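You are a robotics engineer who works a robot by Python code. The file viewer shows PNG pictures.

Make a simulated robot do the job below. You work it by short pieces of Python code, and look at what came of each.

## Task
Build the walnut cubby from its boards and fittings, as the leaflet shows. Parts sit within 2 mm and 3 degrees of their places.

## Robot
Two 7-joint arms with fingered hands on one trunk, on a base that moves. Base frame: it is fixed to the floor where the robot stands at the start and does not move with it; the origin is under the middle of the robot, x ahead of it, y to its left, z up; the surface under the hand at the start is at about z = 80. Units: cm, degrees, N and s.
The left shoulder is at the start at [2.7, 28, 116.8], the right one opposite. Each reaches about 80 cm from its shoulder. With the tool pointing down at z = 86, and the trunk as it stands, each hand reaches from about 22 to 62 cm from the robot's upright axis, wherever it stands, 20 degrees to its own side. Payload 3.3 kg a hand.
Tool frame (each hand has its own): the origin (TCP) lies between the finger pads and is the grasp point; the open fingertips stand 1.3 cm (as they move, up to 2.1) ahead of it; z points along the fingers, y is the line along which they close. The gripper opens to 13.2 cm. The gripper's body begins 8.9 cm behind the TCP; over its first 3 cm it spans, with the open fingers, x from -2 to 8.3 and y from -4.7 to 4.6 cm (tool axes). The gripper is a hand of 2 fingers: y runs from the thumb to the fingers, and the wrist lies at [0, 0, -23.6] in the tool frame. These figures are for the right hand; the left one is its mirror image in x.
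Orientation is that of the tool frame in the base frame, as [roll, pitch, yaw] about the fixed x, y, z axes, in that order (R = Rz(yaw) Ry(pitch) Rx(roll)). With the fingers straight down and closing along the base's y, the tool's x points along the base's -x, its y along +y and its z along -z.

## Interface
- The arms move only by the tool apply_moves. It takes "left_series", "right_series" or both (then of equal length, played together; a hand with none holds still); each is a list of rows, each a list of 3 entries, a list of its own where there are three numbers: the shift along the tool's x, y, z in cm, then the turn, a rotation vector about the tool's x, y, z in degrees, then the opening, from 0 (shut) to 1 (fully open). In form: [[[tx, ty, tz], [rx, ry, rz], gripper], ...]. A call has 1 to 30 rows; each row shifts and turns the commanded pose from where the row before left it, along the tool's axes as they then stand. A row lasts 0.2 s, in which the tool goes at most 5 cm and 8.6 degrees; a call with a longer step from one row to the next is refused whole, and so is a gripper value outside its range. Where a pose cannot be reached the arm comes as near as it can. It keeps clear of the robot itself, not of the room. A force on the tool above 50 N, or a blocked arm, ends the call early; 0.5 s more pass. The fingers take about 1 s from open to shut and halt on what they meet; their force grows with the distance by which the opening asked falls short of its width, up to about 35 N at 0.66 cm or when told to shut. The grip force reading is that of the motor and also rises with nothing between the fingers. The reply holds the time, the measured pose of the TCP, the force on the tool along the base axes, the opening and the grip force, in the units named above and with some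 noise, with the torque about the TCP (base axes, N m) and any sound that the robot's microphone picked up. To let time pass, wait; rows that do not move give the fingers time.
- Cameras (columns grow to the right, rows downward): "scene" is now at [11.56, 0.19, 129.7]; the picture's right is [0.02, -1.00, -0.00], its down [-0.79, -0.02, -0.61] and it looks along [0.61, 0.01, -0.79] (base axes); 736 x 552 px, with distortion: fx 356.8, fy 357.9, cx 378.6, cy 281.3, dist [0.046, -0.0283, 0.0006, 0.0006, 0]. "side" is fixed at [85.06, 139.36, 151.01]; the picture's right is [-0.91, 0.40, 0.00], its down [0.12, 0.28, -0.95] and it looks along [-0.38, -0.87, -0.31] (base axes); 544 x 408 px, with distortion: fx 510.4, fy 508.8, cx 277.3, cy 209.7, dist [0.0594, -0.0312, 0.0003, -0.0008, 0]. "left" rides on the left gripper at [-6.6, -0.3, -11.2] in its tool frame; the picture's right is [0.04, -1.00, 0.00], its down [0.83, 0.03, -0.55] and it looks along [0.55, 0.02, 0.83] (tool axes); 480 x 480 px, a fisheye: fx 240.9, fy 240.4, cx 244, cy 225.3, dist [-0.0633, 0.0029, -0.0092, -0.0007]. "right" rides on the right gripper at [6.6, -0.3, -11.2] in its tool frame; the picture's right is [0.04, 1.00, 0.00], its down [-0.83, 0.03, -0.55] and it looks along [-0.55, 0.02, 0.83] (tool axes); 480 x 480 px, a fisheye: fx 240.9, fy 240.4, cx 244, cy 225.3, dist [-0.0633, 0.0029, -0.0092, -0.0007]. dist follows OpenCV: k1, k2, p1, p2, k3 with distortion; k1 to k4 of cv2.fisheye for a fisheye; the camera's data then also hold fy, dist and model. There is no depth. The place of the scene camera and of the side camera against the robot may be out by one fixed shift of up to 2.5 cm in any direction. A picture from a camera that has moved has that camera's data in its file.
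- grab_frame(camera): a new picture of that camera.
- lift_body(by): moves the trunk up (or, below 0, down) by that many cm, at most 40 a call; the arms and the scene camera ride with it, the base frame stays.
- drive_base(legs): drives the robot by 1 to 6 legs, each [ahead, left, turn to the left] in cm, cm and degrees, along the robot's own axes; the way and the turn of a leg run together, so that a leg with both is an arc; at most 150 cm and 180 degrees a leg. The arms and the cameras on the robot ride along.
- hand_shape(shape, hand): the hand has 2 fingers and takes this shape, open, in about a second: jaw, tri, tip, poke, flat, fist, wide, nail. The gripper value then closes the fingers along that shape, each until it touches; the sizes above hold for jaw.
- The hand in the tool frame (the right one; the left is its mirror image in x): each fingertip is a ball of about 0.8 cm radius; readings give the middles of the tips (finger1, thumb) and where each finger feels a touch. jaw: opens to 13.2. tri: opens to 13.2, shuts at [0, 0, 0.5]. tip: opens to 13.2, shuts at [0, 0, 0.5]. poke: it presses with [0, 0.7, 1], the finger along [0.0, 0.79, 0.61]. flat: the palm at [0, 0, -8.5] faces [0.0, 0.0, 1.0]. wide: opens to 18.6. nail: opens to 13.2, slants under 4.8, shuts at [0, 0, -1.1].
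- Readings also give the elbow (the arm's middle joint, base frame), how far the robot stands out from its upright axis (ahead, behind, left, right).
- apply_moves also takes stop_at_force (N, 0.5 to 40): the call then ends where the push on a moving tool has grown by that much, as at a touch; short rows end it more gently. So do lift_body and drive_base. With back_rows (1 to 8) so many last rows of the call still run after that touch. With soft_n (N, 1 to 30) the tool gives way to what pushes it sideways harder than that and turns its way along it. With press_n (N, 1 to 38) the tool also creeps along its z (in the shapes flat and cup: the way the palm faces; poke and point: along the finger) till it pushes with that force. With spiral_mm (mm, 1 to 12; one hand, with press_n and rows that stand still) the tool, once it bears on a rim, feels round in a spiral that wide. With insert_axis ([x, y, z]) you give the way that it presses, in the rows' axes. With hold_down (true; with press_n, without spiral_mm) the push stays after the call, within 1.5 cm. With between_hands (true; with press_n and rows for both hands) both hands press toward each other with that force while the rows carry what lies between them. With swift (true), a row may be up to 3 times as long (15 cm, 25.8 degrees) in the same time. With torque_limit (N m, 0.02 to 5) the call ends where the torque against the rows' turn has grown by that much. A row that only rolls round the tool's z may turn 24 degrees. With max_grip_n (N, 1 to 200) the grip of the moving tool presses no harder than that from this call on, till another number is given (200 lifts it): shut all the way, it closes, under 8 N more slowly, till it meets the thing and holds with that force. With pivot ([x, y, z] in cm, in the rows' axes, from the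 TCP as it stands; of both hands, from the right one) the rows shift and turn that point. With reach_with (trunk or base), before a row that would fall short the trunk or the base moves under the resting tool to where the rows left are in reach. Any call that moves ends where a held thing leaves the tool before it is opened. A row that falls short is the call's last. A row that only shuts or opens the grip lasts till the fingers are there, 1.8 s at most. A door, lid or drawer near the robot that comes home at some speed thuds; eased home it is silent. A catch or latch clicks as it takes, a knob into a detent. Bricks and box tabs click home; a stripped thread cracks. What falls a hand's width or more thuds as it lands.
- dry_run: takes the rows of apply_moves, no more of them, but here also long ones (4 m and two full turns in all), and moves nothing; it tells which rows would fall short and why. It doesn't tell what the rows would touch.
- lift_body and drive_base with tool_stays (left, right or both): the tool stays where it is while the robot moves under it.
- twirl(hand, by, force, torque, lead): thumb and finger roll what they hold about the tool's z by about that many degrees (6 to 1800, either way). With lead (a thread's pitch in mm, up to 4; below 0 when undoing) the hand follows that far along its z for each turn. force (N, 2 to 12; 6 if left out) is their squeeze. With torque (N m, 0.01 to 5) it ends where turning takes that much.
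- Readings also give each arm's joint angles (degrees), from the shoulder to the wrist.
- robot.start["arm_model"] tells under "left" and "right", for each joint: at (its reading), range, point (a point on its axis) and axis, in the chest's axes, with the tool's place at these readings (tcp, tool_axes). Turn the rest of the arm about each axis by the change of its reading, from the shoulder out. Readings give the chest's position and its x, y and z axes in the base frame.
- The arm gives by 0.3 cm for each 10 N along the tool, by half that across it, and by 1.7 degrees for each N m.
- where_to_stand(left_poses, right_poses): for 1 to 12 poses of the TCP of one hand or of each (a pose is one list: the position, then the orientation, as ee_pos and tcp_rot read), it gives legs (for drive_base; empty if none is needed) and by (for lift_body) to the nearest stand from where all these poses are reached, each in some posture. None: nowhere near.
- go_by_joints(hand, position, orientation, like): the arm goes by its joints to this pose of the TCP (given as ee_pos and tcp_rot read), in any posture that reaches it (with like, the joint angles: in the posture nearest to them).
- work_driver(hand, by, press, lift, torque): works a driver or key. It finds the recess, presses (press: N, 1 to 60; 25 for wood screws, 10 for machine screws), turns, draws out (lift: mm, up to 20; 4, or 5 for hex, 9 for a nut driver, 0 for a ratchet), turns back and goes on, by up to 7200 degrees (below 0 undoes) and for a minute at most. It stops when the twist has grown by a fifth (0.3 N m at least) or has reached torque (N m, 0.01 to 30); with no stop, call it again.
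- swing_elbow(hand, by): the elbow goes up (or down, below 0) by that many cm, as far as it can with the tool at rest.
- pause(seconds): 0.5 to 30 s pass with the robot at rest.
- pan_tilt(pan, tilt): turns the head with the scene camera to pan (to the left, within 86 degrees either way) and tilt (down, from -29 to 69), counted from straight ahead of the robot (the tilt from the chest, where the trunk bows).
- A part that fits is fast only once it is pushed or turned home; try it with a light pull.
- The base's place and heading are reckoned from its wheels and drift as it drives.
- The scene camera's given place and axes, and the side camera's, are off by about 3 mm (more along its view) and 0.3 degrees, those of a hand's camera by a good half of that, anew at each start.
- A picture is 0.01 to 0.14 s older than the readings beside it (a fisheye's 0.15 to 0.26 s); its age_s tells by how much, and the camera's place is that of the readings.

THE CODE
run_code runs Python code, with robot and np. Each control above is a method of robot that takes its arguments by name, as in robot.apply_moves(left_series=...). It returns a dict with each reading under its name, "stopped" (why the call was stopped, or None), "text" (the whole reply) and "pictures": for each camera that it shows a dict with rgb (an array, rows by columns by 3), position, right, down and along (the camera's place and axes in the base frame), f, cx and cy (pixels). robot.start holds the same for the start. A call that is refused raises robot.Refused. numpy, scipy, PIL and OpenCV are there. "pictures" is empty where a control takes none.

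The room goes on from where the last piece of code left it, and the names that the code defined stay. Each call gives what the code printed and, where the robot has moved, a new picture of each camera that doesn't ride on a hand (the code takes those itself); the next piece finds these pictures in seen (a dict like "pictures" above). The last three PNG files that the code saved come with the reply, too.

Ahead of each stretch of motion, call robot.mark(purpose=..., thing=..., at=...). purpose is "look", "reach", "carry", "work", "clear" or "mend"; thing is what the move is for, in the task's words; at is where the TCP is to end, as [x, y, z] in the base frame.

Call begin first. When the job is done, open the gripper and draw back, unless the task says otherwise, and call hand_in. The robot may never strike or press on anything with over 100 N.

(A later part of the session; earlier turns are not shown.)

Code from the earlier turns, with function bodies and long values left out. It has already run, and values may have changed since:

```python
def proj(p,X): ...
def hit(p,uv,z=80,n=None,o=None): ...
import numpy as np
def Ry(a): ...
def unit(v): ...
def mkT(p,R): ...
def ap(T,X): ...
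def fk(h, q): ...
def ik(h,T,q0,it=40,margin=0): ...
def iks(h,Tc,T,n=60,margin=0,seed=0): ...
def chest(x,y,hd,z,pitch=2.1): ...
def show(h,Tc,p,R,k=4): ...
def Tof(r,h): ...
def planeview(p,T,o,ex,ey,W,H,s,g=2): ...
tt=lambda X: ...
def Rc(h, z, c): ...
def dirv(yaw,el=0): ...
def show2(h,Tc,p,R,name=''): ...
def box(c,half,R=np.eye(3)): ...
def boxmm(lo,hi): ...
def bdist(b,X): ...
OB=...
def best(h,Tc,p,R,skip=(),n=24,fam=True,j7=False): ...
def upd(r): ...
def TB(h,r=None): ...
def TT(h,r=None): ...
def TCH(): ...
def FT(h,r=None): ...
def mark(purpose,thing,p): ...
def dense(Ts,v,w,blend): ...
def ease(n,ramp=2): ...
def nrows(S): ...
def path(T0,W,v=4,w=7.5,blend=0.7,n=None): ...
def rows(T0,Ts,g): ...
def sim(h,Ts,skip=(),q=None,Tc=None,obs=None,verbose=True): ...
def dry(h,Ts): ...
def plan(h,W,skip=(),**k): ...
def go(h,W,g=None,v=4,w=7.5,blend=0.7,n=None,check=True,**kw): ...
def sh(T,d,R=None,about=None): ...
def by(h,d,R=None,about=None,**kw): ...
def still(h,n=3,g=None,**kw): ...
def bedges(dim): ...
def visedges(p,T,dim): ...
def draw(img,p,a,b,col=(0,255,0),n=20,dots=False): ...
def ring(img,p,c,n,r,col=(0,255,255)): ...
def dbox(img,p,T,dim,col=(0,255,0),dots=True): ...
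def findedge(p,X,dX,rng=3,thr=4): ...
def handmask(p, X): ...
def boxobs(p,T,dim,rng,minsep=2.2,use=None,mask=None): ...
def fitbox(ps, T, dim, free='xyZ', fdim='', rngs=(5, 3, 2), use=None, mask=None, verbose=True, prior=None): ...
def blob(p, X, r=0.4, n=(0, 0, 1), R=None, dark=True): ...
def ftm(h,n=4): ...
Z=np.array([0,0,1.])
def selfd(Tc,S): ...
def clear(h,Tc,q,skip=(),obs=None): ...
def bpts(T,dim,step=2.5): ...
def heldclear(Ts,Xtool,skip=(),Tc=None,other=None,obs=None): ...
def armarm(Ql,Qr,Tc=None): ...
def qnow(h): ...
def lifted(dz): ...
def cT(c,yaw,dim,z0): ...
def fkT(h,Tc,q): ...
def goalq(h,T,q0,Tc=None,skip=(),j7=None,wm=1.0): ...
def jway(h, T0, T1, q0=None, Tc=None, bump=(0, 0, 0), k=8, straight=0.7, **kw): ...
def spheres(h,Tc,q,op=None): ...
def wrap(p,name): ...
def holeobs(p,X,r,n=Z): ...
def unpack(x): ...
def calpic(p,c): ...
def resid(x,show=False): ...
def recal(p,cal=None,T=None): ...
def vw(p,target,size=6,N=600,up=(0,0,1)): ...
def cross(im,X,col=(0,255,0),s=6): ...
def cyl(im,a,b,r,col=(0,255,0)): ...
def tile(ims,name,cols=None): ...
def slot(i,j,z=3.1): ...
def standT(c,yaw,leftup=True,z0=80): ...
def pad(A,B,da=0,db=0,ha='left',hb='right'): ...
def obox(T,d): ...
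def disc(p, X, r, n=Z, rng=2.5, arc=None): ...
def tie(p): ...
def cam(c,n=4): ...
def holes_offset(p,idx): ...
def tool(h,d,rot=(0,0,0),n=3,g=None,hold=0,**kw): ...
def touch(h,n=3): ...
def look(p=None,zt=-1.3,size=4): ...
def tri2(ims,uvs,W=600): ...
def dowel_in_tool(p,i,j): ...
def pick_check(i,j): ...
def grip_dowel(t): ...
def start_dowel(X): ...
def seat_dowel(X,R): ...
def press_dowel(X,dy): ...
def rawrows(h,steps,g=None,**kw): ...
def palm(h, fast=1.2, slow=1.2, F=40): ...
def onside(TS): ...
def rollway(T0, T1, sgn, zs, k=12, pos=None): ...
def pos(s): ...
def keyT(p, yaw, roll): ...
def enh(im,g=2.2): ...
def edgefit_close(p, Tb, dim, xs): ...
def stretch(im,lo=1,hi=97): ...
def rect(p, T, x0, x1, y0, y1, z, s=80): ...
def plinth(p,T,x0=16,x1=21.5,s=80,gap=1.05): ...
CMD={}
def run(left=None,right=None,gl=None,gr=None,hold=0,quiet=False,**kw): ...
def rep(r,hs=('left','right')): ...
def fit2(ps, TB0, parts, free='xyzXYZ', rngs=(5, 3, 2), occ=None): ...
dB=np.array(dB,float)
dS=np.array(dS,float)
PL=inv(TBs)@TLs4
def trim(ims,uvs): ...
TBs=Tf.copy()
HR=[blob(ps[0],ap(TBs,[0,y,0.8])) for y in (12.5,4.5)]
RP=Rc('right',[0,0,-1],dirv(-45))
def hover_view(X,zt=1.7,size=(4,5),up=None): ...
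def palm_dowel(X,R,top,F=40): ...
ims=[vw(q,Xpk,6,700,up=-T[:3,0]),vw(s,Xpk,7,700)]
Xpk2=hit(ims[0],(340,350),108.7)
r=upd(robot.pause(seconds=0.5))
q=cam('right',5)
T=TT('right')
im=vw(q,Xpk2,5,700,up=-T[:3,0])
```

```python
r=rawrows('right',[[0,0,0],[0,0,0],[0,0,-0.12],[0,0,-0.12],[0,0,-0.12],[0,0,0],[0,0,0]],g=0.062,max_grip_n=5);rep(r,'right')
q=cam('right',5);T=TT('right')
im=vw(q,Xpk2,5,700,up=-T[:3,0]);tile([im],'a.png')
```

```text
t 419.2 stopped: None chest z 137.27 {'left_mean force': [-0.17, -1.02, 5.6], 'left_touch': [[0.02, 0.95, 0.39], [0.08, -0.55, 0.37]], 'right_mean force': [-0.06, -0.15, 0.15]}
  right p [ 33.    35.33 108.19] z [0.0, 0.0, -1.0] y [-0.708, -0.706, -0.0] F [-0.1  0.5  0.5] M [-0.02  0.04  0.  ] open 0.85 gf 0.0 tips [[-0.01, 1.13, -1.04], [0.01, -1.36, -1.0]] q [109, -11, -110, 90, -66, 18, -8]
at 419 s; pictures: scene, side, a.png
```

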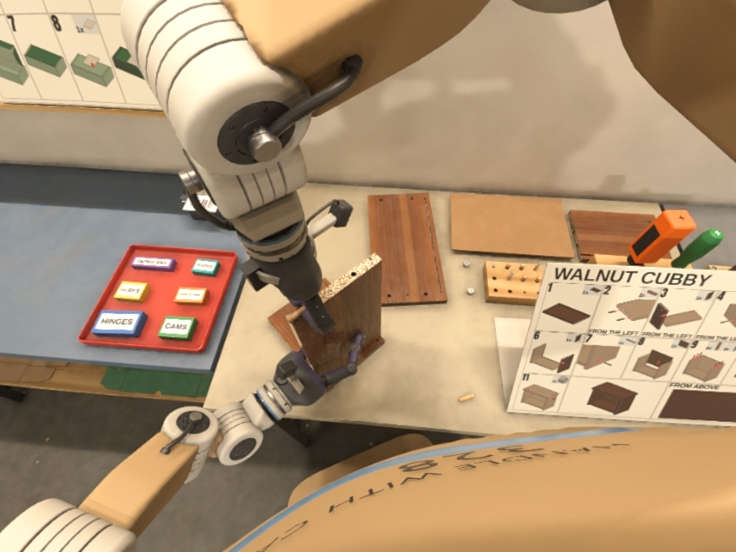

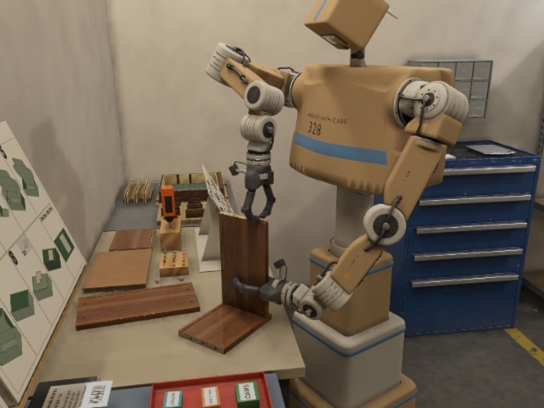

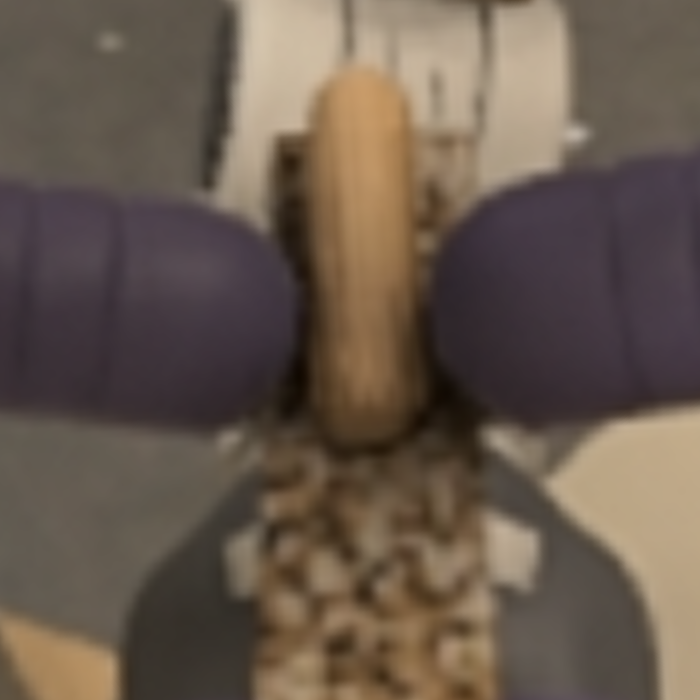

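```python
r=rawrows('right',[[0,0,0.06]]*6,stop_at_force=2);rep(r,'right')
r=rawrows('right',[[0,0,0]],g=0,max_grip_n=5,press_n=3);r=upd(robot.pause(seconds=0.6));rep(r,'right')
q=cam('right',5);T=TT('right')
im=vw(q,Xpk2,5,700,up=-T[:3,0]);tile([im],'a.png')
```

```text
t 420.9 stopped: stopped in row 6 (right hand): the force on the tool changed by as much as was asked; the commanded pose now lies on the row's line, as far along as the tool got chest z 137.26 {'left_touch': [[-0.02, 0.94, 0.38], [-0.05, -0.6, 0.39]], 'right_touch': [None, [0.03, -0.67, -0.3]]}
  right p [ 33.09  35.26 107.97] z [0.0, 0.0, -1.0] y [-0.708, -0.706, -0.0] F [1.2 1.  2.4] M [ 0.02  0.03 -0.02] open 0.88 gf 0.0 tips [[-0.03, 1.24, -1.07], [0.01, -1.36, -1.0]] q [109, -12, -111, 90, -66, 18, -7]
t 422.8 stopped: None chest z 137.27 {'left_mean force': [-0.38, 0.52, -0.2], 'left_touch': [[0.08, 0.96, 0.47], [-0.07, -0.53, 0.41]], 'right_mean force': [0.15, -0.31, 2.84], 'right_touch': [[0.0, 0.42, -0.87], [0.06, -0.44, -0.72]]}
  right p [ 33.03  35.33 107.96] z [0.0, 0.0, -1.0] y [-0.708, -0.706, -0.0] F [ 0.  -0.1  3.4] M [ 0.01 -0.01  0.  ] open 0.37 gf 5.5 tips [[0.01, 0.95, -1.09], [-0.09, -0.95, -1.24]] q [109, -12, -111, 90, -65, 18, -8]
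at 423 s; pictures: scene, side, a.png
```

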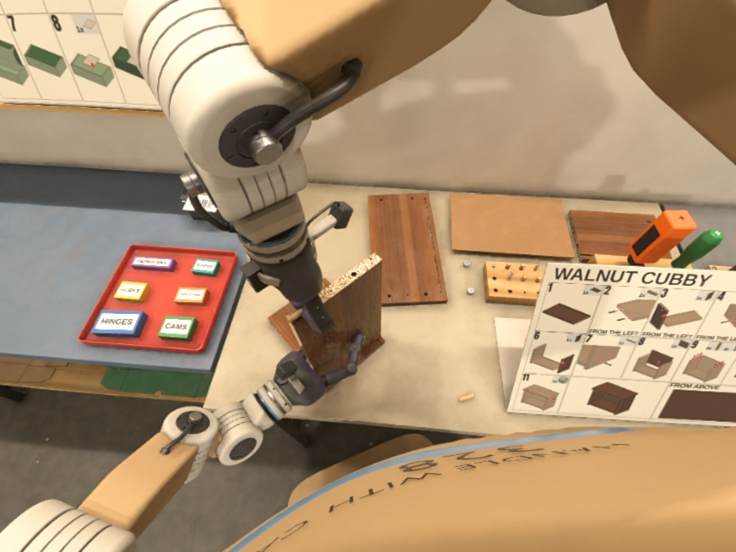

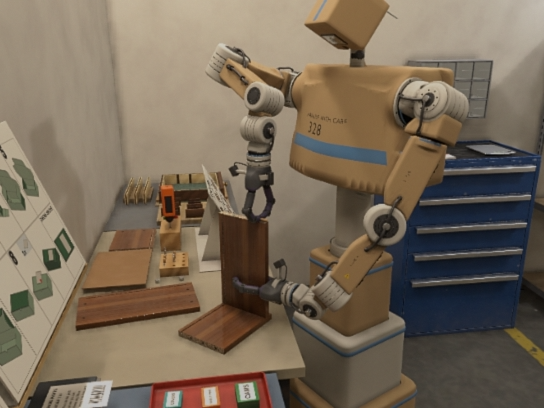

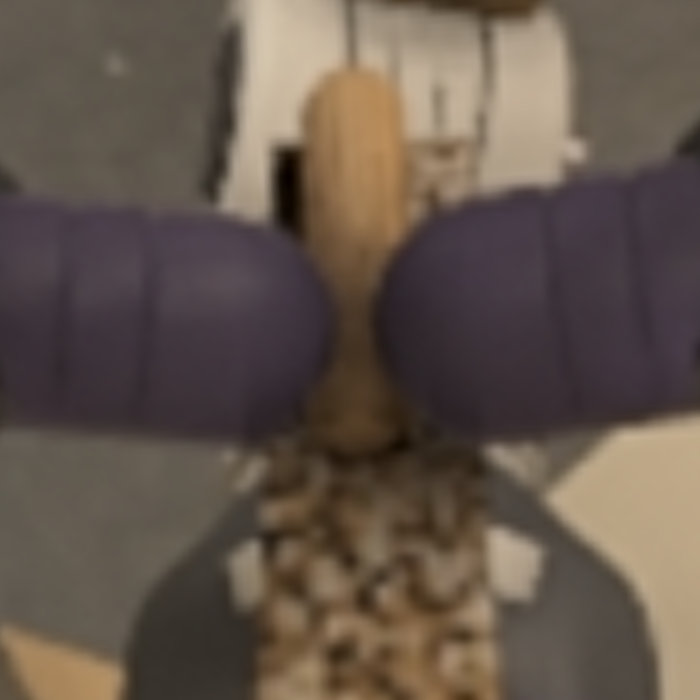

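```python
r=rawrows('right',[[0,0,-0.4],[0,0,-0.8],[0,0,-0.8],[0,0,-0.4],[0,0,0],[0,0,0]]);rep(r,'right')
q=cam('right',5);s=cam('scene',4);T=TT('right')
ims=[vw(q,ap(T,[-0.5,0,0]),6,600,up=-T[:3,0]),vw(s,ap(T,[-0.5,0,0]),7,600)]
for im in ims: cyl(im,ap(T,[0.7,0,-0.65]),ap(T,[-2.3,0,-0.65]),0.4)
tile(ims,'a.png')
Tc=TCH()
for X in HR:
  for psi in (80,90,100,110,125,135):
    R=Rc('right',dirv(psi),Z);s_,q_,c=best('right',Tc,X+[0,0,2.8]+0.65*dirv(psi),R,j7=True);print(X[:2],psi,round(s_),None if q_ is None else q_.round(),c)
```

```text
t 424.1 stopped: None chest z 137.26 {'left_mean force': [-0.32, 0.68, -0.21], 'left_touch': [[-0.01, 1.01, 0.38], [0.06, -0.68, 0.42]], 'right_mean force': [0.13, -0.19, 0.31], 'right_touch': [[0.07, 0.33, -0.62], [0.22, -0.23, -0.61]]}
  right p [ 32.98  35.32 110.22] z [0.0, 0.0, -1.0] y [-0.708, -0.706, -0.0] F [-0.2 -0.8 -0.4] M [-0.03 -0.01 -0.01] open 0.28 gf 4.9 tips [[0.01, 0.95, -1.09], [-0.09, -0.95, -1.24]] q [112, -11, -108, 91, -67, 21, -7]
[33.03 35.16] 80 4 [  50.   34. -123.  119.   56.  -11.  124.] (np.float64(1.0), 'self', array([ 40.,  -8., 120.]))
[33.03 35.16] 90 19 [  59.   37. -127.  115.   48.   -2.  136.] (np.float64(4.7), 'self', array([ 42.,  -8., 123.]))
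[33.03 35.16] 100 16 [ 36.  44. -82. 111.   6.  13. 133.] (np.float64(4.1), 'leaf', array([ 37., -13., 119.]))
[33.03 35.16] 110 13 [ 34.  41. -69. 103. -13.  25. 131.] (np.float64(3.4), 'leaf', array([ 37., -12., 118.]))
[33.03 35.16] 125 22 [ 47.  35. -75.  88. -25.  43. 130.] (np.float64(5.5), 'leaf', array([ 40.,  -8., 120.]))
[33.03 35.16] 135 32 [ 56.  29. -82.  76. -31.  57. 126.] (np.float64(8.1), 'leaf', array([ 42.,  -4., 122.]))
[38.71 29.53] 80 22 [-11.  26. -15. 119. -31.   3. 113.] (np.float64(5.4), 'leaf', array([ 20., -15., 111.]))
[38.71 29.53] 90 10 [ -2.  33. -19. 113. -36.  12. 119.] (np.float64(2.4), 'leaf', array([ 25., -15., 112.]))
[38.71 29.53] 100 4 [  5.  16.   2. 100. -74.  12. 109.] (np.float64(1.0), 'leaf', array([ 25.,  -8., 110.]))
[38.71 29.53] 110 9 [ 51.  51. -93.  98.   7.  39. 143.] (np.float64(2.2), 'leaf', array([ 40., -15., 124.]))
[38.71 29.53] 125 27 [ 52.  42. -78.  81. -26.  57. 129.] (np.float64(6.8), 'leaf', array([ 41., -10., 123.]))
[38.71 29.53] 135 41 [ 61.  32. -86.  66. -40.  71. 117.] (np.float64(10.2), 'leaf', array([ 43.,  -5., 125.]))
at 424 s; pictures: scene, side, a.png
```

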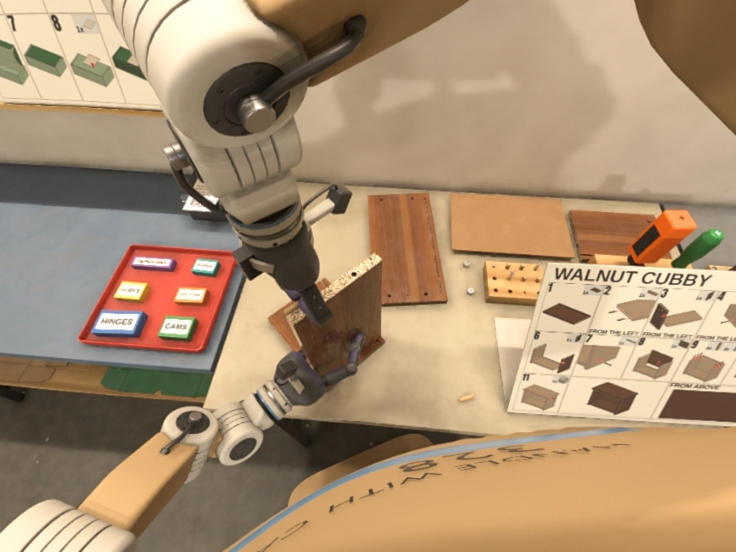

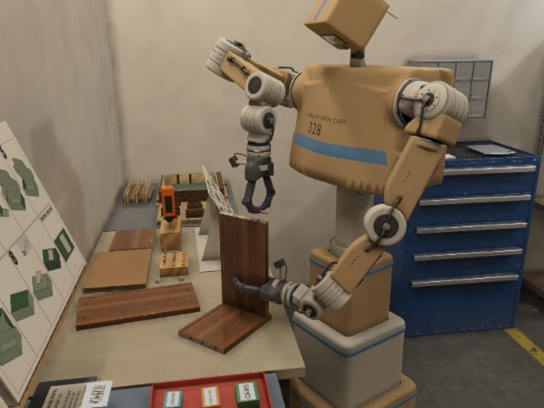

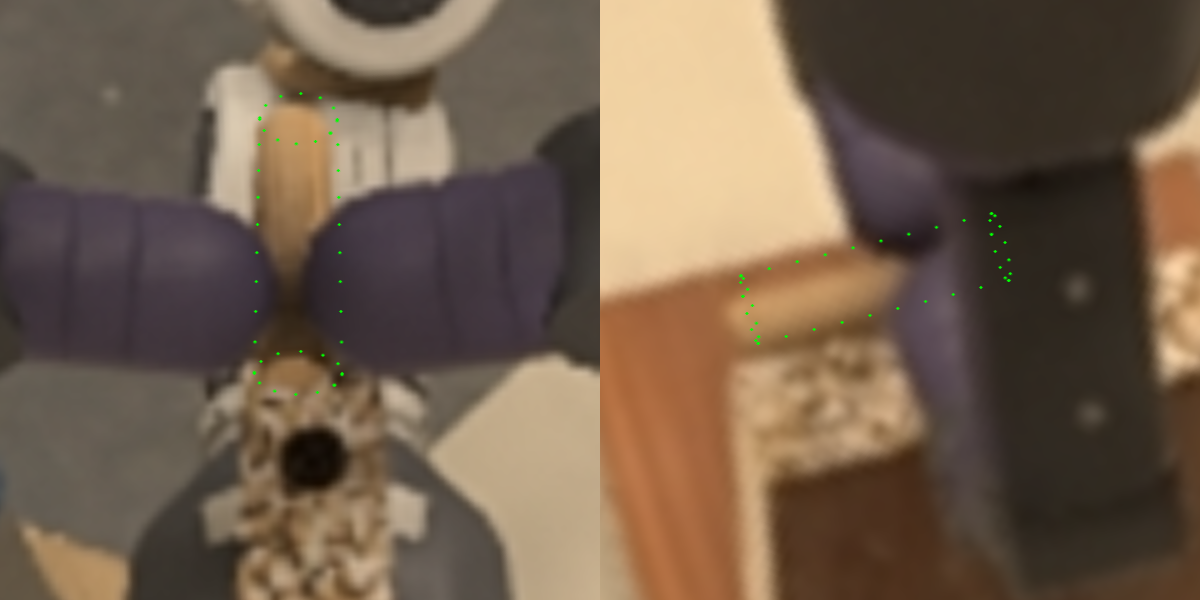

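```python
DLT=np.array([-2.35,0.05,-0.5])   # dowel's free tip in the tool
RLV=Rc('right',dirv(92),Z)
def level_at(X,gap,R=None,tip=None):
    R=RLV if R is None else R;return mkT(X+[0,0,gap]-R@(DLT if tip is None else tip),R)
Xh_=np.array([33.1,35.12,108.22])
R0_=TT('right');L0_=TT('left')
Tg=level_at(Xh_,1.2)
W=[sh(R0_,[0,0,3])]+jway('right',sh(R0_,[0,0,4]),sh(Tg,[0,0,3]),bump=(1,-1,5),j7=136)+[Tg]
B=path(R0_,W,v=3,w=7)
obsL={'b':obox(TBs,dB),'leaf':OB['leaf']}
QR,_,_=sim('right',B,obs=obsL)
Xfe=ap(TBs,[5,15,0.8]);LV=keyT(np.r_[Xfe[:2],103]+1.0*dirv(135),-45,-180)
A=[L0_]*3+path(L0_,[sh(L0_,8*dirv(135)+[0,0,4]),LV],v=2.5)
A=A+[A[-1]]*(len(B)-len(A));QL,_,_=sim('left',A);armarm(QL,QR)
print(dry('right',B).split('\n')[0],dry('left',A).split('\n')[0],len(B))
r=upd(robot.pause(seconds=0.8));print(r['right_opening'],r.get('right_touch'),r['right_grip_force'])
```

```text
sim right n 35 err 0.0@5 clear 2.4 b@34 margin 13 j2@0 qend [ 19.  41. -63. 117.  -1.   4. 124.]
sim left n 35 err 0.0@0 clear 2.5 self@2 margin 21 j2@2 qend [ -6.  12.  -8.  94. -61.  12.  92.]
arm-arm 9.2@34
every row is in reach every row is in reach 35
0.28 [[0.04, 0.43, -0.57], [0.11, -0.39, -0.59]] 4.3
at 425 s; pictures: scene, side
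```

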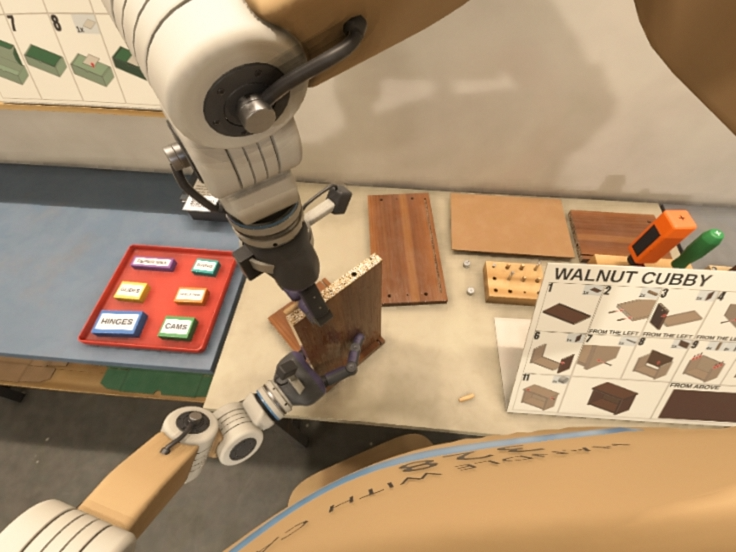

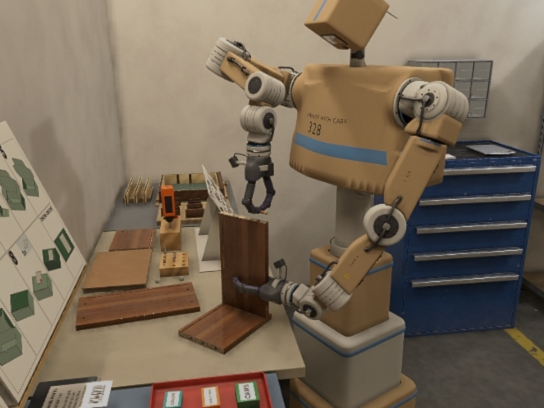

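```python
mark("mend","dowel",Tg[:3,3])
r=run(left=A,right=B,gl=0.35,hold=2)
def lev_view(X,size=5):
    q=cam('right',5);l=cam('left',5);s=cam('scene',3);T=TT('right')
    ims=[vw(q,X+1.3*Z,size,600),vw(l,X+1.3*Z,size,600),vw(s,X+1.3*Z,size+2,600)]
    for im in ims: cross(im,ap(T,DLT),s=4);cross(im,X,(255,0,0),4)
    return ims
ims=lev_view(Xh_);tile(ims,'a.png')
```

```text
t 434.7 stopped: None chest z 137.24 {'left_mean force': [0.0, -0.17, -0.67], 'right_mean force': [-0.08, 0.11, -0.28], 'right_touch': [[-0.02, 0.41, -0.5], [0.01, -0.33, -0.47]]}
  left p [ 30.64  37.58 102.89] z [0.712, -0.702, -0.0] y [0.702, 0.712, -0.0] F [ 0.2  0.5 -0.6] M [-0.    0.05  0.  ] open 4.79 gf 0.0 tips [[-0.03, 3.15, 0.5], [0.0, -3.23, 0.4]] q [-7, 14, -11, 96, -57, 13, 93]
  right p [ 33.03  35.53 111.98] z [-0.038, 0.999, 0.004] y [0.999, 0.038, 0.008] F [ 0.  -0.2  0.6] M [-0.03  0.   -0.01] open 0.27 gf 4.9 tips [[0.01, 0.95, -1.09], [-0.09, -0.95, -1.24]] q [18, 42, -64, 118, -1, 4, 124]
at 435 s; pictures: scene, side, a.png
```

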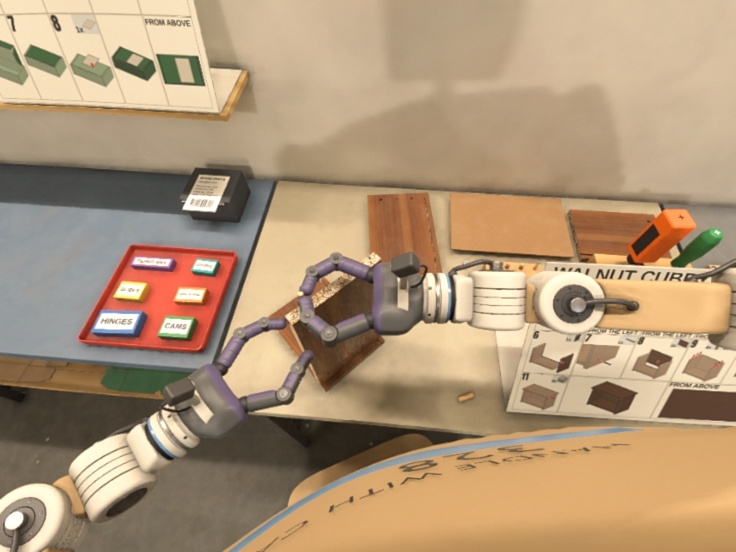

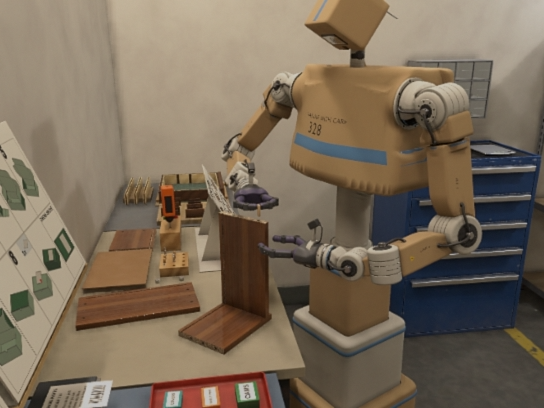

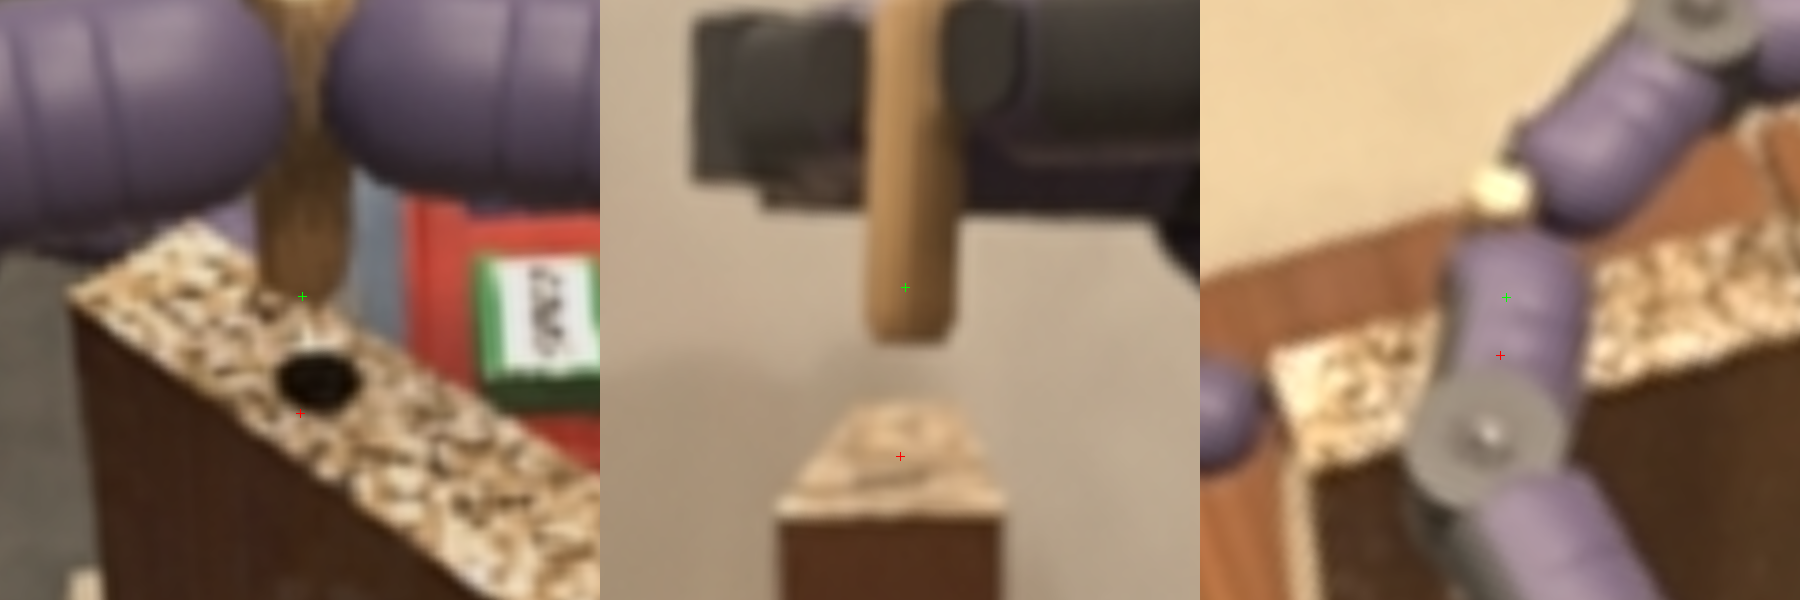

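```python
def reloff(obs,X):
    # obs: list of (image, uv of the moving point, uv of the goal); returns goal minus moving point
    A=[];b=[]
    for im,a,g in obs:
        J=np.stack([(proj(im,X+0.05*e)-proj(im,X-0.05*e))/0.1 for e in np.eye(3)],1);sc=np.linalg.norm(J[0])
        for k in (0,1):
            if a[k] is None or g[k] is None: continue
            A.append(J[k]/sc);b.append((g[k]-a[k])/sc)
    A=np.array(A);b=np.array(b);d=np.linalg.lstsq(A,b,rcond=None)[0];print('offset',d.round(2),'res',(A@d-b).round(2));return d
d=reloff([(ims[0],(303,287),(318,382)),(ims[1],(310,342),(296,480))],Xh_+0.6*Z)
r=by('right',d+[0,0,0.25],n=2,hold=3,check=False,quiet=True)
ims=lev_view(Xh_-0.8*Z,4);tile(ims[:2],'a.png')
```

```text
offset [ 0.13  0.05 -1.15] res [-0.    0.01 -0.01 -0.  ]
at 436 s; pictures: scene, side, a.png
```

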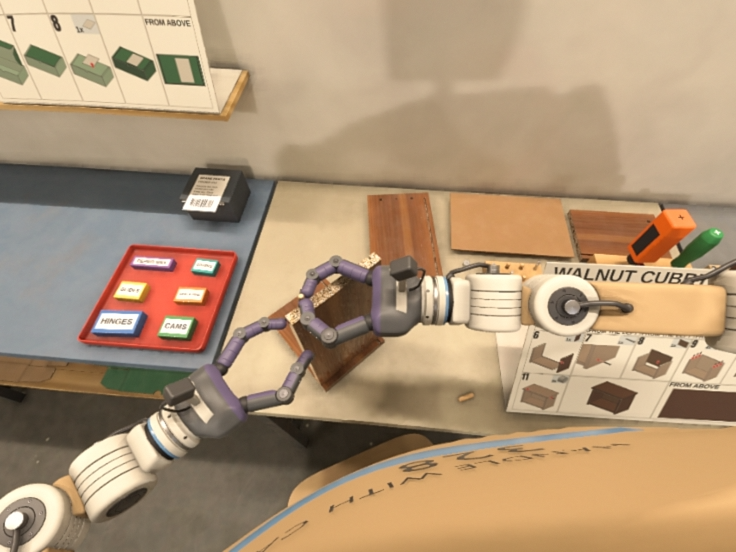

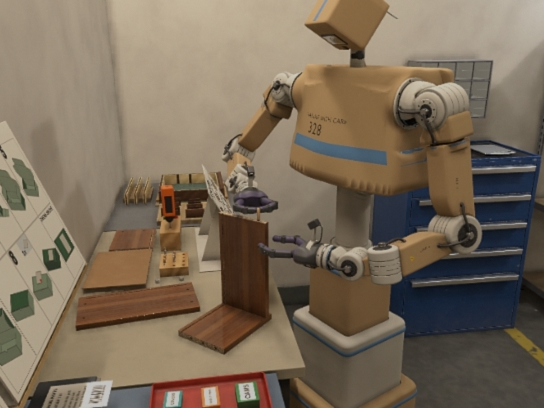

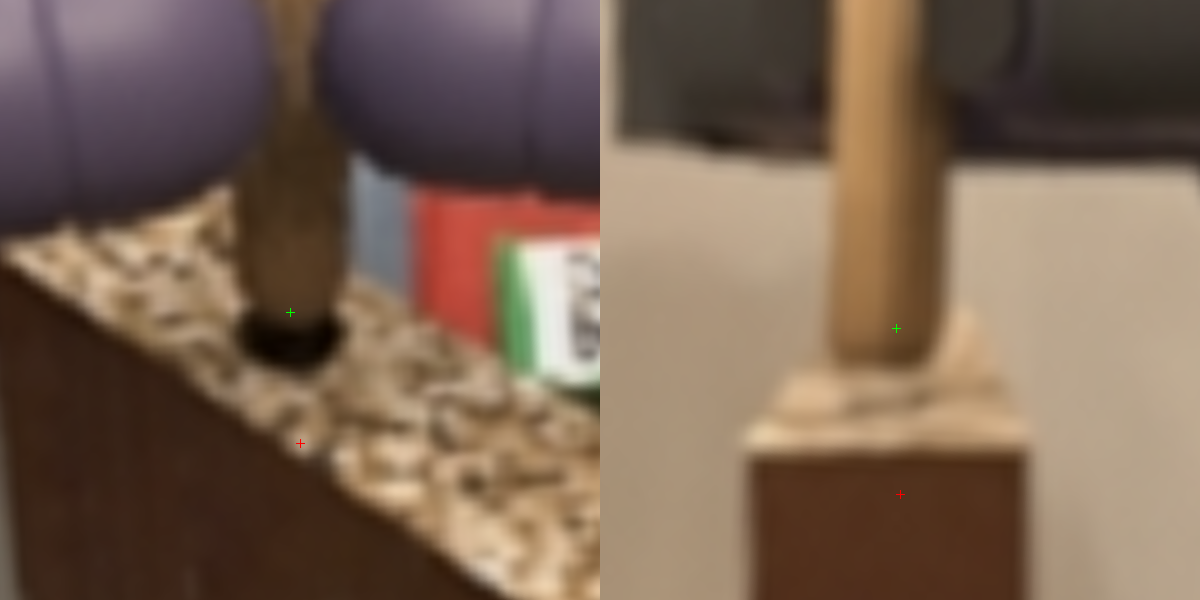

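```python
mark("work","dowel",TT('right')[:3,3]-[0,0,1.0])
r=by('right',[0,0,-0.55],n=3,check=False,stop_at_force=6)
r=by('right',[0,0,-0.6],n=4,hold=1,max_grip_n=10,stop_at_force=10,check=False)
ims=lev_view(Xh_-0.3*Z,5);tile(ims[:2],'a.png')
```

```text
t 436.7 stopped: None chest z 137.24 {'right_touch': [[0.21, 0.37, -0.46], [-0.01, -0.31, -0.51]]}
  right p [ 33.11  35.75 110.46] z [-0.04, 0.999, 0.006] y [0.999, 0.04, 0.009] F [ 0.6 -0.9 -0.3] M [0.02 0.   0.01] open 0.27 gf 5.7 tips [[0.01, 0.95, -1.09], [-0.09, -0.95, -1.24]] q [18, 41, -64, 115, 0, 6, 122]
t 437.9 stopped: None chest z 137.32 {'right_touch': [[0.27, 0.41, -0.49], [0.02, -0.35, -0.43]]}
  right p [ 33.12  35.63 110.19] z [-0.04, 0.999, 0.008] y [0.999, 0.04, 0.009] F [-1.1 -0.4  7.9] M [-0.07  0.06 -0.05] open 0.17 gf 10.5 tips [[0.01, 0.95, -1.09], [-0.09, -0.95, -1.24]] q [18, 40, -64, 114, 0, 7, 122]
at 438 s; pictures: scene, side, a.png
```

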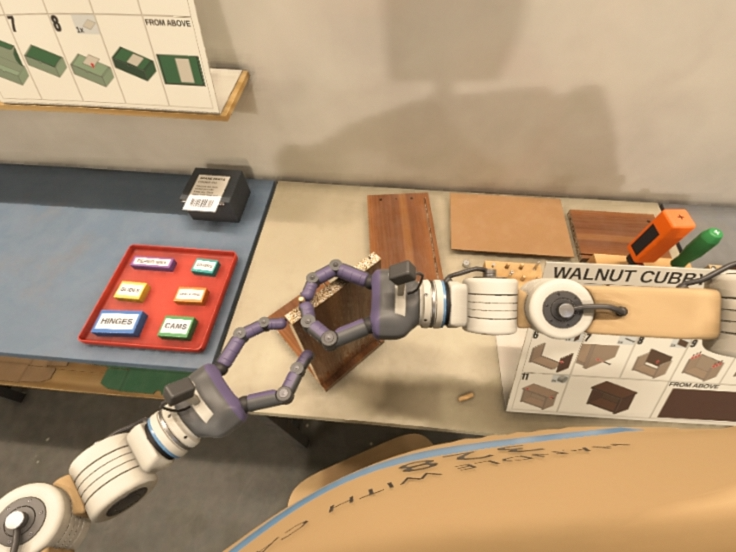

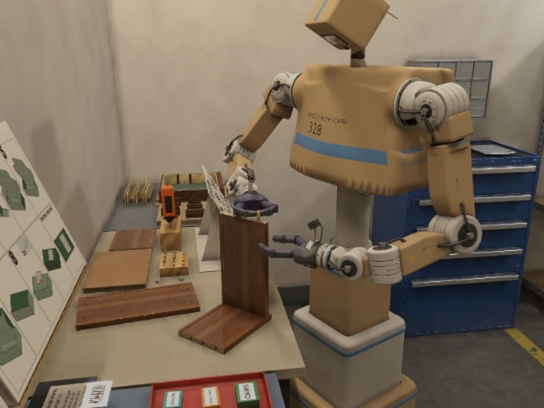

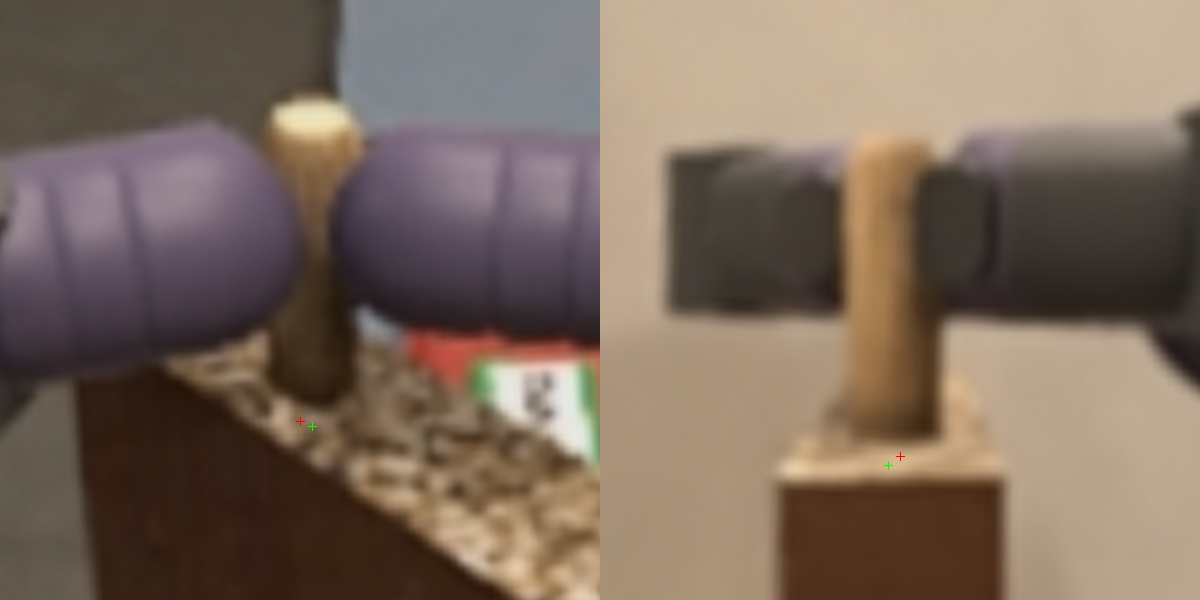

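```python
s=cam('scene',8)
Xl=np.array([30.4,9.25,80.4]);im=vw(s,Xl,8,500);cyl(im,Xl-1.5*dirv(-72),Xl+1.5*dirv(-72),0.4)
im2=vw(s,[34,3,90],30,500)
for z in np.arange(80,106,1.0): cross(im2,[36+(z-93)*0.6,2.7,z],s=2)
T=TT('right');im3=vw(s,ap(T,[6,0,-12]),12,500);ring(im3['rgb'],im3,ap(T,[7,0,-12]),im3['along'],1.9)
tile([im,im2,im3],'a.png')
Tc=TCH()
for yaw,tilt in ((-72,0),(-72,8),(-78,8),(-80,10),(108,0)):
    R=Rc('right',[0,0,-1],dirv(yaw))@Ry(tilt);P=Xl+0.85*dirv(-72 if yaw<0 else 108);Tp=mkT(P-R@[0,0,-0.65],R)
    s_,q_,c=best('right',Tc,Tp[:3,3],R,skip=('table',),j7=True)
    H=ap(Tp,[[x,y,z] for x,z in ((8.6,-11.8),(6,-10),(7.5,-13.8)) for y in (-1.9,1.3)])
    print(yaw,tilt,R[:,2].round(2),round(s_),q_.round(),c,'housing-leaf',bdist(OB['leaf'],H).min().round(1))
```

```text
-72 0 [ 0.  0. -1.] 0 [  70.   18. -146.  104.  -30.  -32.   -5.] (np.float64(-0.1), 'leaf', array([ 43.,   1., 125.])) housing-leaf -0.3
-72 8 [ 0.04 -0.13 -0.99] 3 [  57.   22. -122.   99.  -59.  -37.   -5.] (np.float64(0.8), 'leaf', array([ 41.,  -1., 121.])) housing-leaf 0.7
-78 8 [ 0.03 -0.14 -0.99] 5 [ 38.  29. -90.  95. -74. -49. -14.] (np.float64(1.3), 'leaf', array([ 37.,  -6., 116.])) housing-leaf 1.3
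-80 10 [ 0.03 -0.17 -0.98] 7 [ 41.  26. -94.  93. -76. -47.  -8.] (np.float64(1.7), 'leaf', array([ 37.,  -5., 117.])) housing-leaf 1.6
108 0 [ 0.  0. -1.] 17 [  44.   33. -101.  101.  -57.  -43.  155.] (np.float64(4.4), 'leaf', array([ 38.,  -8., 118.])) housing-leaf 13.9
at 438 s; pictures: a.png
```

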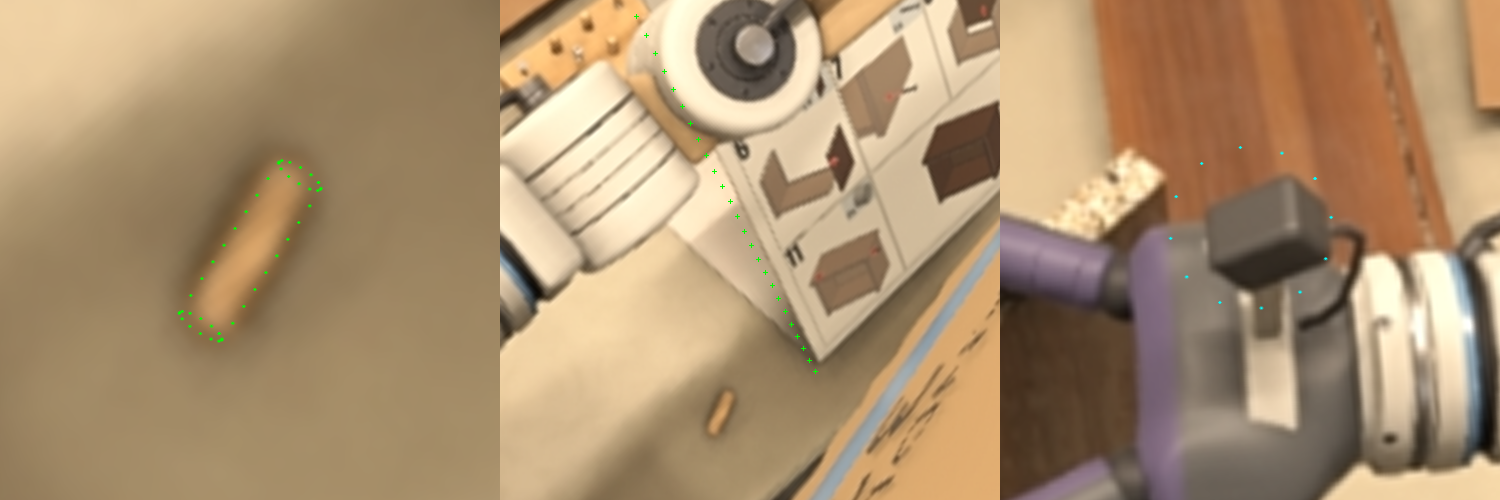

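```python
R0_=TT('right');L0_=TT('left');CMD['right']=sh(R0_,[0,0,-0.2])
RT=Rc('right',[0,0,-1],dirv(108));P=Xl+0.8*dirv(108)
Tp=mkT([*P[:2],82.2],RT)
Ta=sh(R0_,[-1.5,-4,1.0])
W=[sh(R0_,[0,-2.5,0.3]),Ta,mkT([28,25,103],Rc('right',dirv(97,-30),Z)),mkT([28.5,16,91],Rc('right',dirv(104,-68),dirv(104))),sh(Tp,[0,0,3]),Tp]
B=[R0_]*3+path(R0_,W,v=3.5,w=7.5,blend=0.6)
QR,_,c=sim('right',B,obs={'b':obox(TBs,dB),'leaf':OB['leaf'],'s':obox(TBs@PL,dS)});print(c.round(1));sim('right',B)
FP=np.array([[0,s*y,z] for s in (1,-1) for y,z in ((2,0),(4.7,-1.5),(5.5,-4))]);heldclear(B,FP,obs={'b':obox(TBs,dB)})
A=[L0_]*8+path(L0_,[sh(L0_,3*dirv(45)+[0,0,0.5])],v=1.5);A+=[A[-1]]*(len(B)-len(A));QL,_,_=sim('left',A);armarm(QL,QR)
print(dry('right',B).split('\n')[0])
```

```text
sim right n 19 err 0.0@15 clear 0.9 b@2 margin 7 j7@16 qend [ 38.  35. -87. 105. -70. -47. 157.]
[0.9 0.9 0.9 1.  1.7 2.8 3.7 2.9 2.4 2.6 3.3 4.1 3.8 3.5 3.1 2.9 2.6 3.  3.5]
sim right n 19 err 0.0@15 clear 2.4 self@8 margin 7 j7@16 qend [ 38.  35. -87. 105. -70. -47. 157.]
held {'b': (2.0, 0), 'self': (4.9, 7)}
sim left n 19 err 0.0@0 clear 6.9 self@0 margin 26 j5@18 qend [ -1.  15. -11.  90. -58.  15.  94.]
arm-arm 8.0@0
every row is in reach
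at 438 s; pictures: scene, side
```

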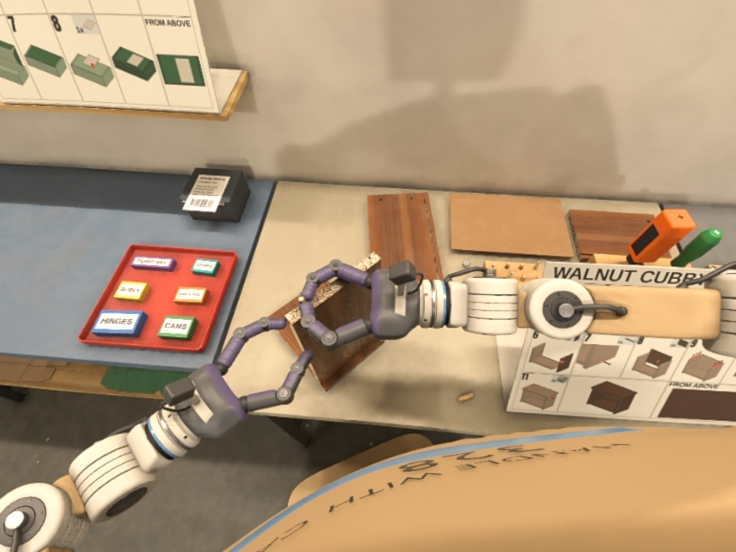

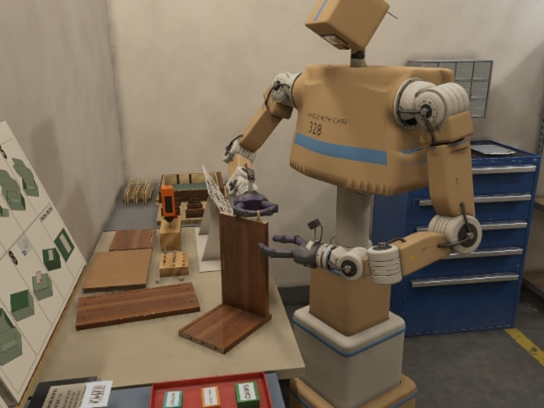

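```python
A=[L0_]*8+path(L0_,[sh(L0_,1.5*dirv(135)+0.7*dirv(45)),sh(L0_,1.5*dirv(135)+3*dirv(45)+[0,0,0.5])],v=1.2,blend=0.3)
mark("reach","dowel on the table",[*P[:2],79.8])
r=run(left=A,right=B,gr=0.137,hold=2)
q=cam('right',6);l=cam('left',3);T=TT('right')
im=vw(q,Xl,6,600,up=-T[:3,0]);cyl(im,Xl-1.5*dirv(-72),Xl+1.5*dirv(-72),0.4);cross(im,ap(T,[0,-0.05,T[2,3]-80.4]),(255,0,0))
tile([im,vw(l,HR[1]+1*Z,12,600)],'a.png')
```

```text
t 442.2 stopped: None chest z 137.39 {'left_mean force': [-0.03, -0.16, -0.04], 'right_mean force': [0.13, 0.3, -0.35]}
  left p [ 31.73  40.9  103.45] z [0.712, -0.702, -0.0] y [0.702, 0.712, -0.0] F [0.4 1.3 0.3] M [-0.01 -0.    0.04] open 4.79 gf 0.1 tips [[-0.03, 3.15, 0.5], [0.0, -3.23, 0.4]] q [-3, 17, -9, 93, -59, 16, 96]
  right p [29.97  9.94 82.13] z [-0.002, -0.006, -1.0] y [0.951, 0.309, -0.003] F [-0.4 -0.1 -0.6] M [-0.04  0.03  0.02] open 1.72 gf 0.0 tips [[0.03, 1.75, -1.05], [-0.02, -1.86, -1.07]] q [38, 35, -88, 106, -70, -48, 159]
at 442 s; pictures: scene, side, a.png
```

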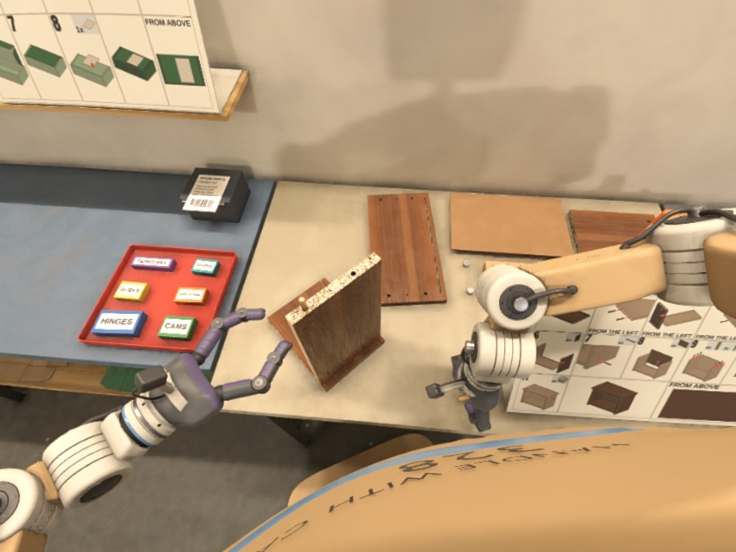

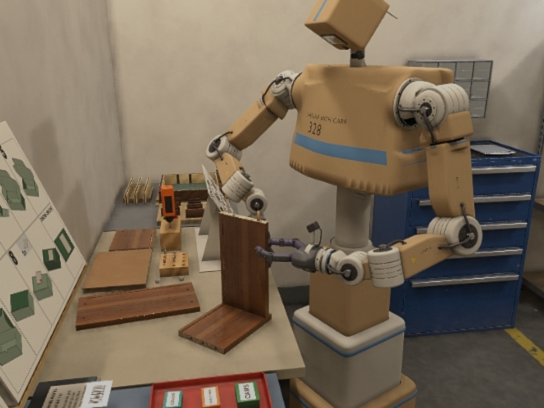

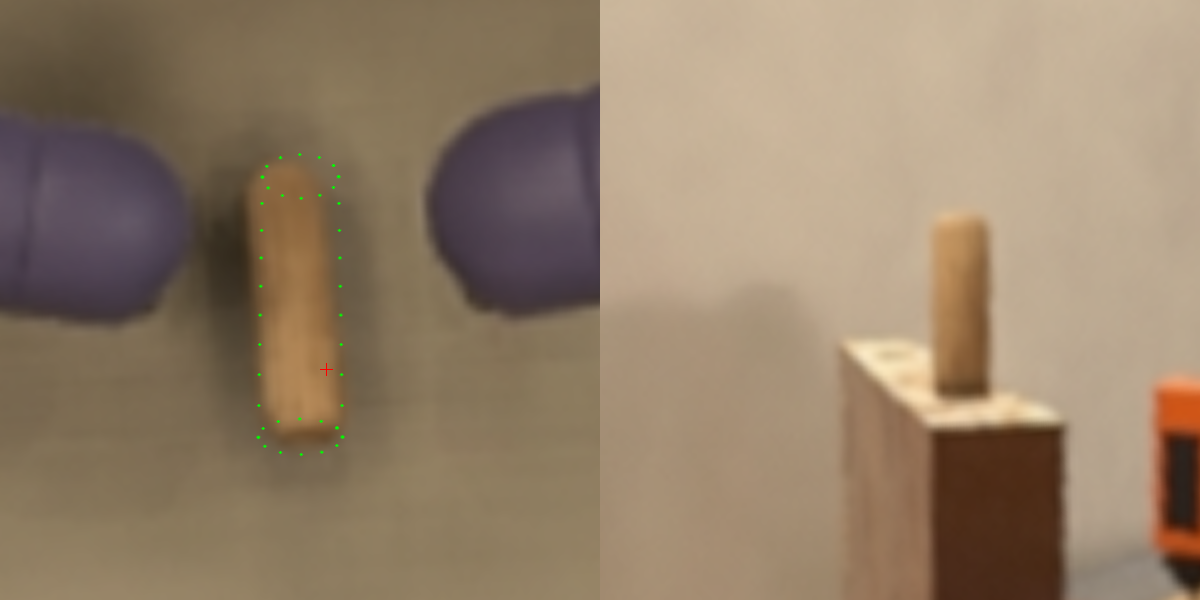

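```python
e1=hit(im,(304,422),80.4);e2=hit(im,(286,180),80.4);u=unit(e1-e2);print(e1,e2,np.linalg.norm(e1-e2),np.degrees(np.arctan2(u[1],u[0])))
c=(e1+e2)/2;P=c+0.8*u;RT2=Rc('right',[0,0,-1],u)
r=go('right',mkT(np.r_[P[:2],80.35]+RT2@[0,0.05,0],RT2),v=1,check=False,quiet=True)
r=rawrows('right',[[0,0,0.12]]*9,stop_at_force=2);rep(r,'right')
r=rawrows('right',[[0,0,0]],g=0,max_grip_n=5,press_n=3);r=upd(robot.pause(seconds=0.6));rep(r,'right')
r=rawrows('right',[[0,0,-0.4],[0,0,-0.8],[0,0,-0.8],[0,0,-0.4],[0,0,0]]);rep(r,'right')
q=cam('right',5);T=TT('right')
im=vw(q,ap(T,[-0.5,0,0]),6,600,up=-T[:3,0]);cyl(im,ap(T,[0.7,0,-0.5]),ap(T,[-2.3,0,-0.5]),0.4);tile([im],'a.png')
```

```text
[29.95 10.52 80.4 ] [30.99  7.91 80.4 ] 2.8109432421520317 111.7891525096511
t 445.3 stopped: stopped in row 7 (right hand): the force on the tool changed by as much as was asked; the commanded pose now lies on the row's line, as far along as the tool got chest z 137.39 {'right_touch': [[-0.11, 1.56, -0.31], None]}
  right p [30.19  9.95 79.64] z [-0.006, 0.007, -1.0] y [0.928, 0.373, -0.003] F [ 0.4 -0.7  1. ] M [ 0.01 -0.03  0.01] open 1.8 gf 0.0 tips [[0.01, 1.71, -1.11], [-0.04, -1.85, -1.19]] q [36, 35, -90, 101, -61, -47, 145]
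t 447.2 stopped: None chest z 137.4 {'left_mean force': [-0.1, 0.22, 0.24], 'right_mean force': [0.2, -0.41, 1.59], 'right_touch': [[-0.06, 0.27, -0.85], [-0.03, -0.47, -0.88]]}
  right p [30.38 10.06 79.68] z [-0.006, 0.007, -1.0] y [0.928, 0.373, -0.003] F [-0.2 -0.1  1.9] M [ 0.01  0.   -0.04] open 0.39 gf 4.7 tips [[-0.01, 0.81, -1.14], [-0.05, -1.1, -1.31]] q [36, 35, -90, 101, -60, -47, 145]
t 448.2 stopped: None chest z 137.39 {'right_touch': [[-0.02, 0.21, -0.69], [0.11, -0.48, -0.72]]}
  right p [30.27 10.07 82.13] z [-0.005, 0.007, -1.0] y [0.927, 0.375, -0.002] F [ 0.1 -0.6 -0.1] M [-0.01 -0.01 -0.01] open 0.34 gf 4.6 tips [[0.02, 0.75, -1.09], [-0.05, -1.1, -1.31]] q [38, 36, -88, 106, -68, -47, 153]
at 448 s; pictures: scene, side, a.png
```

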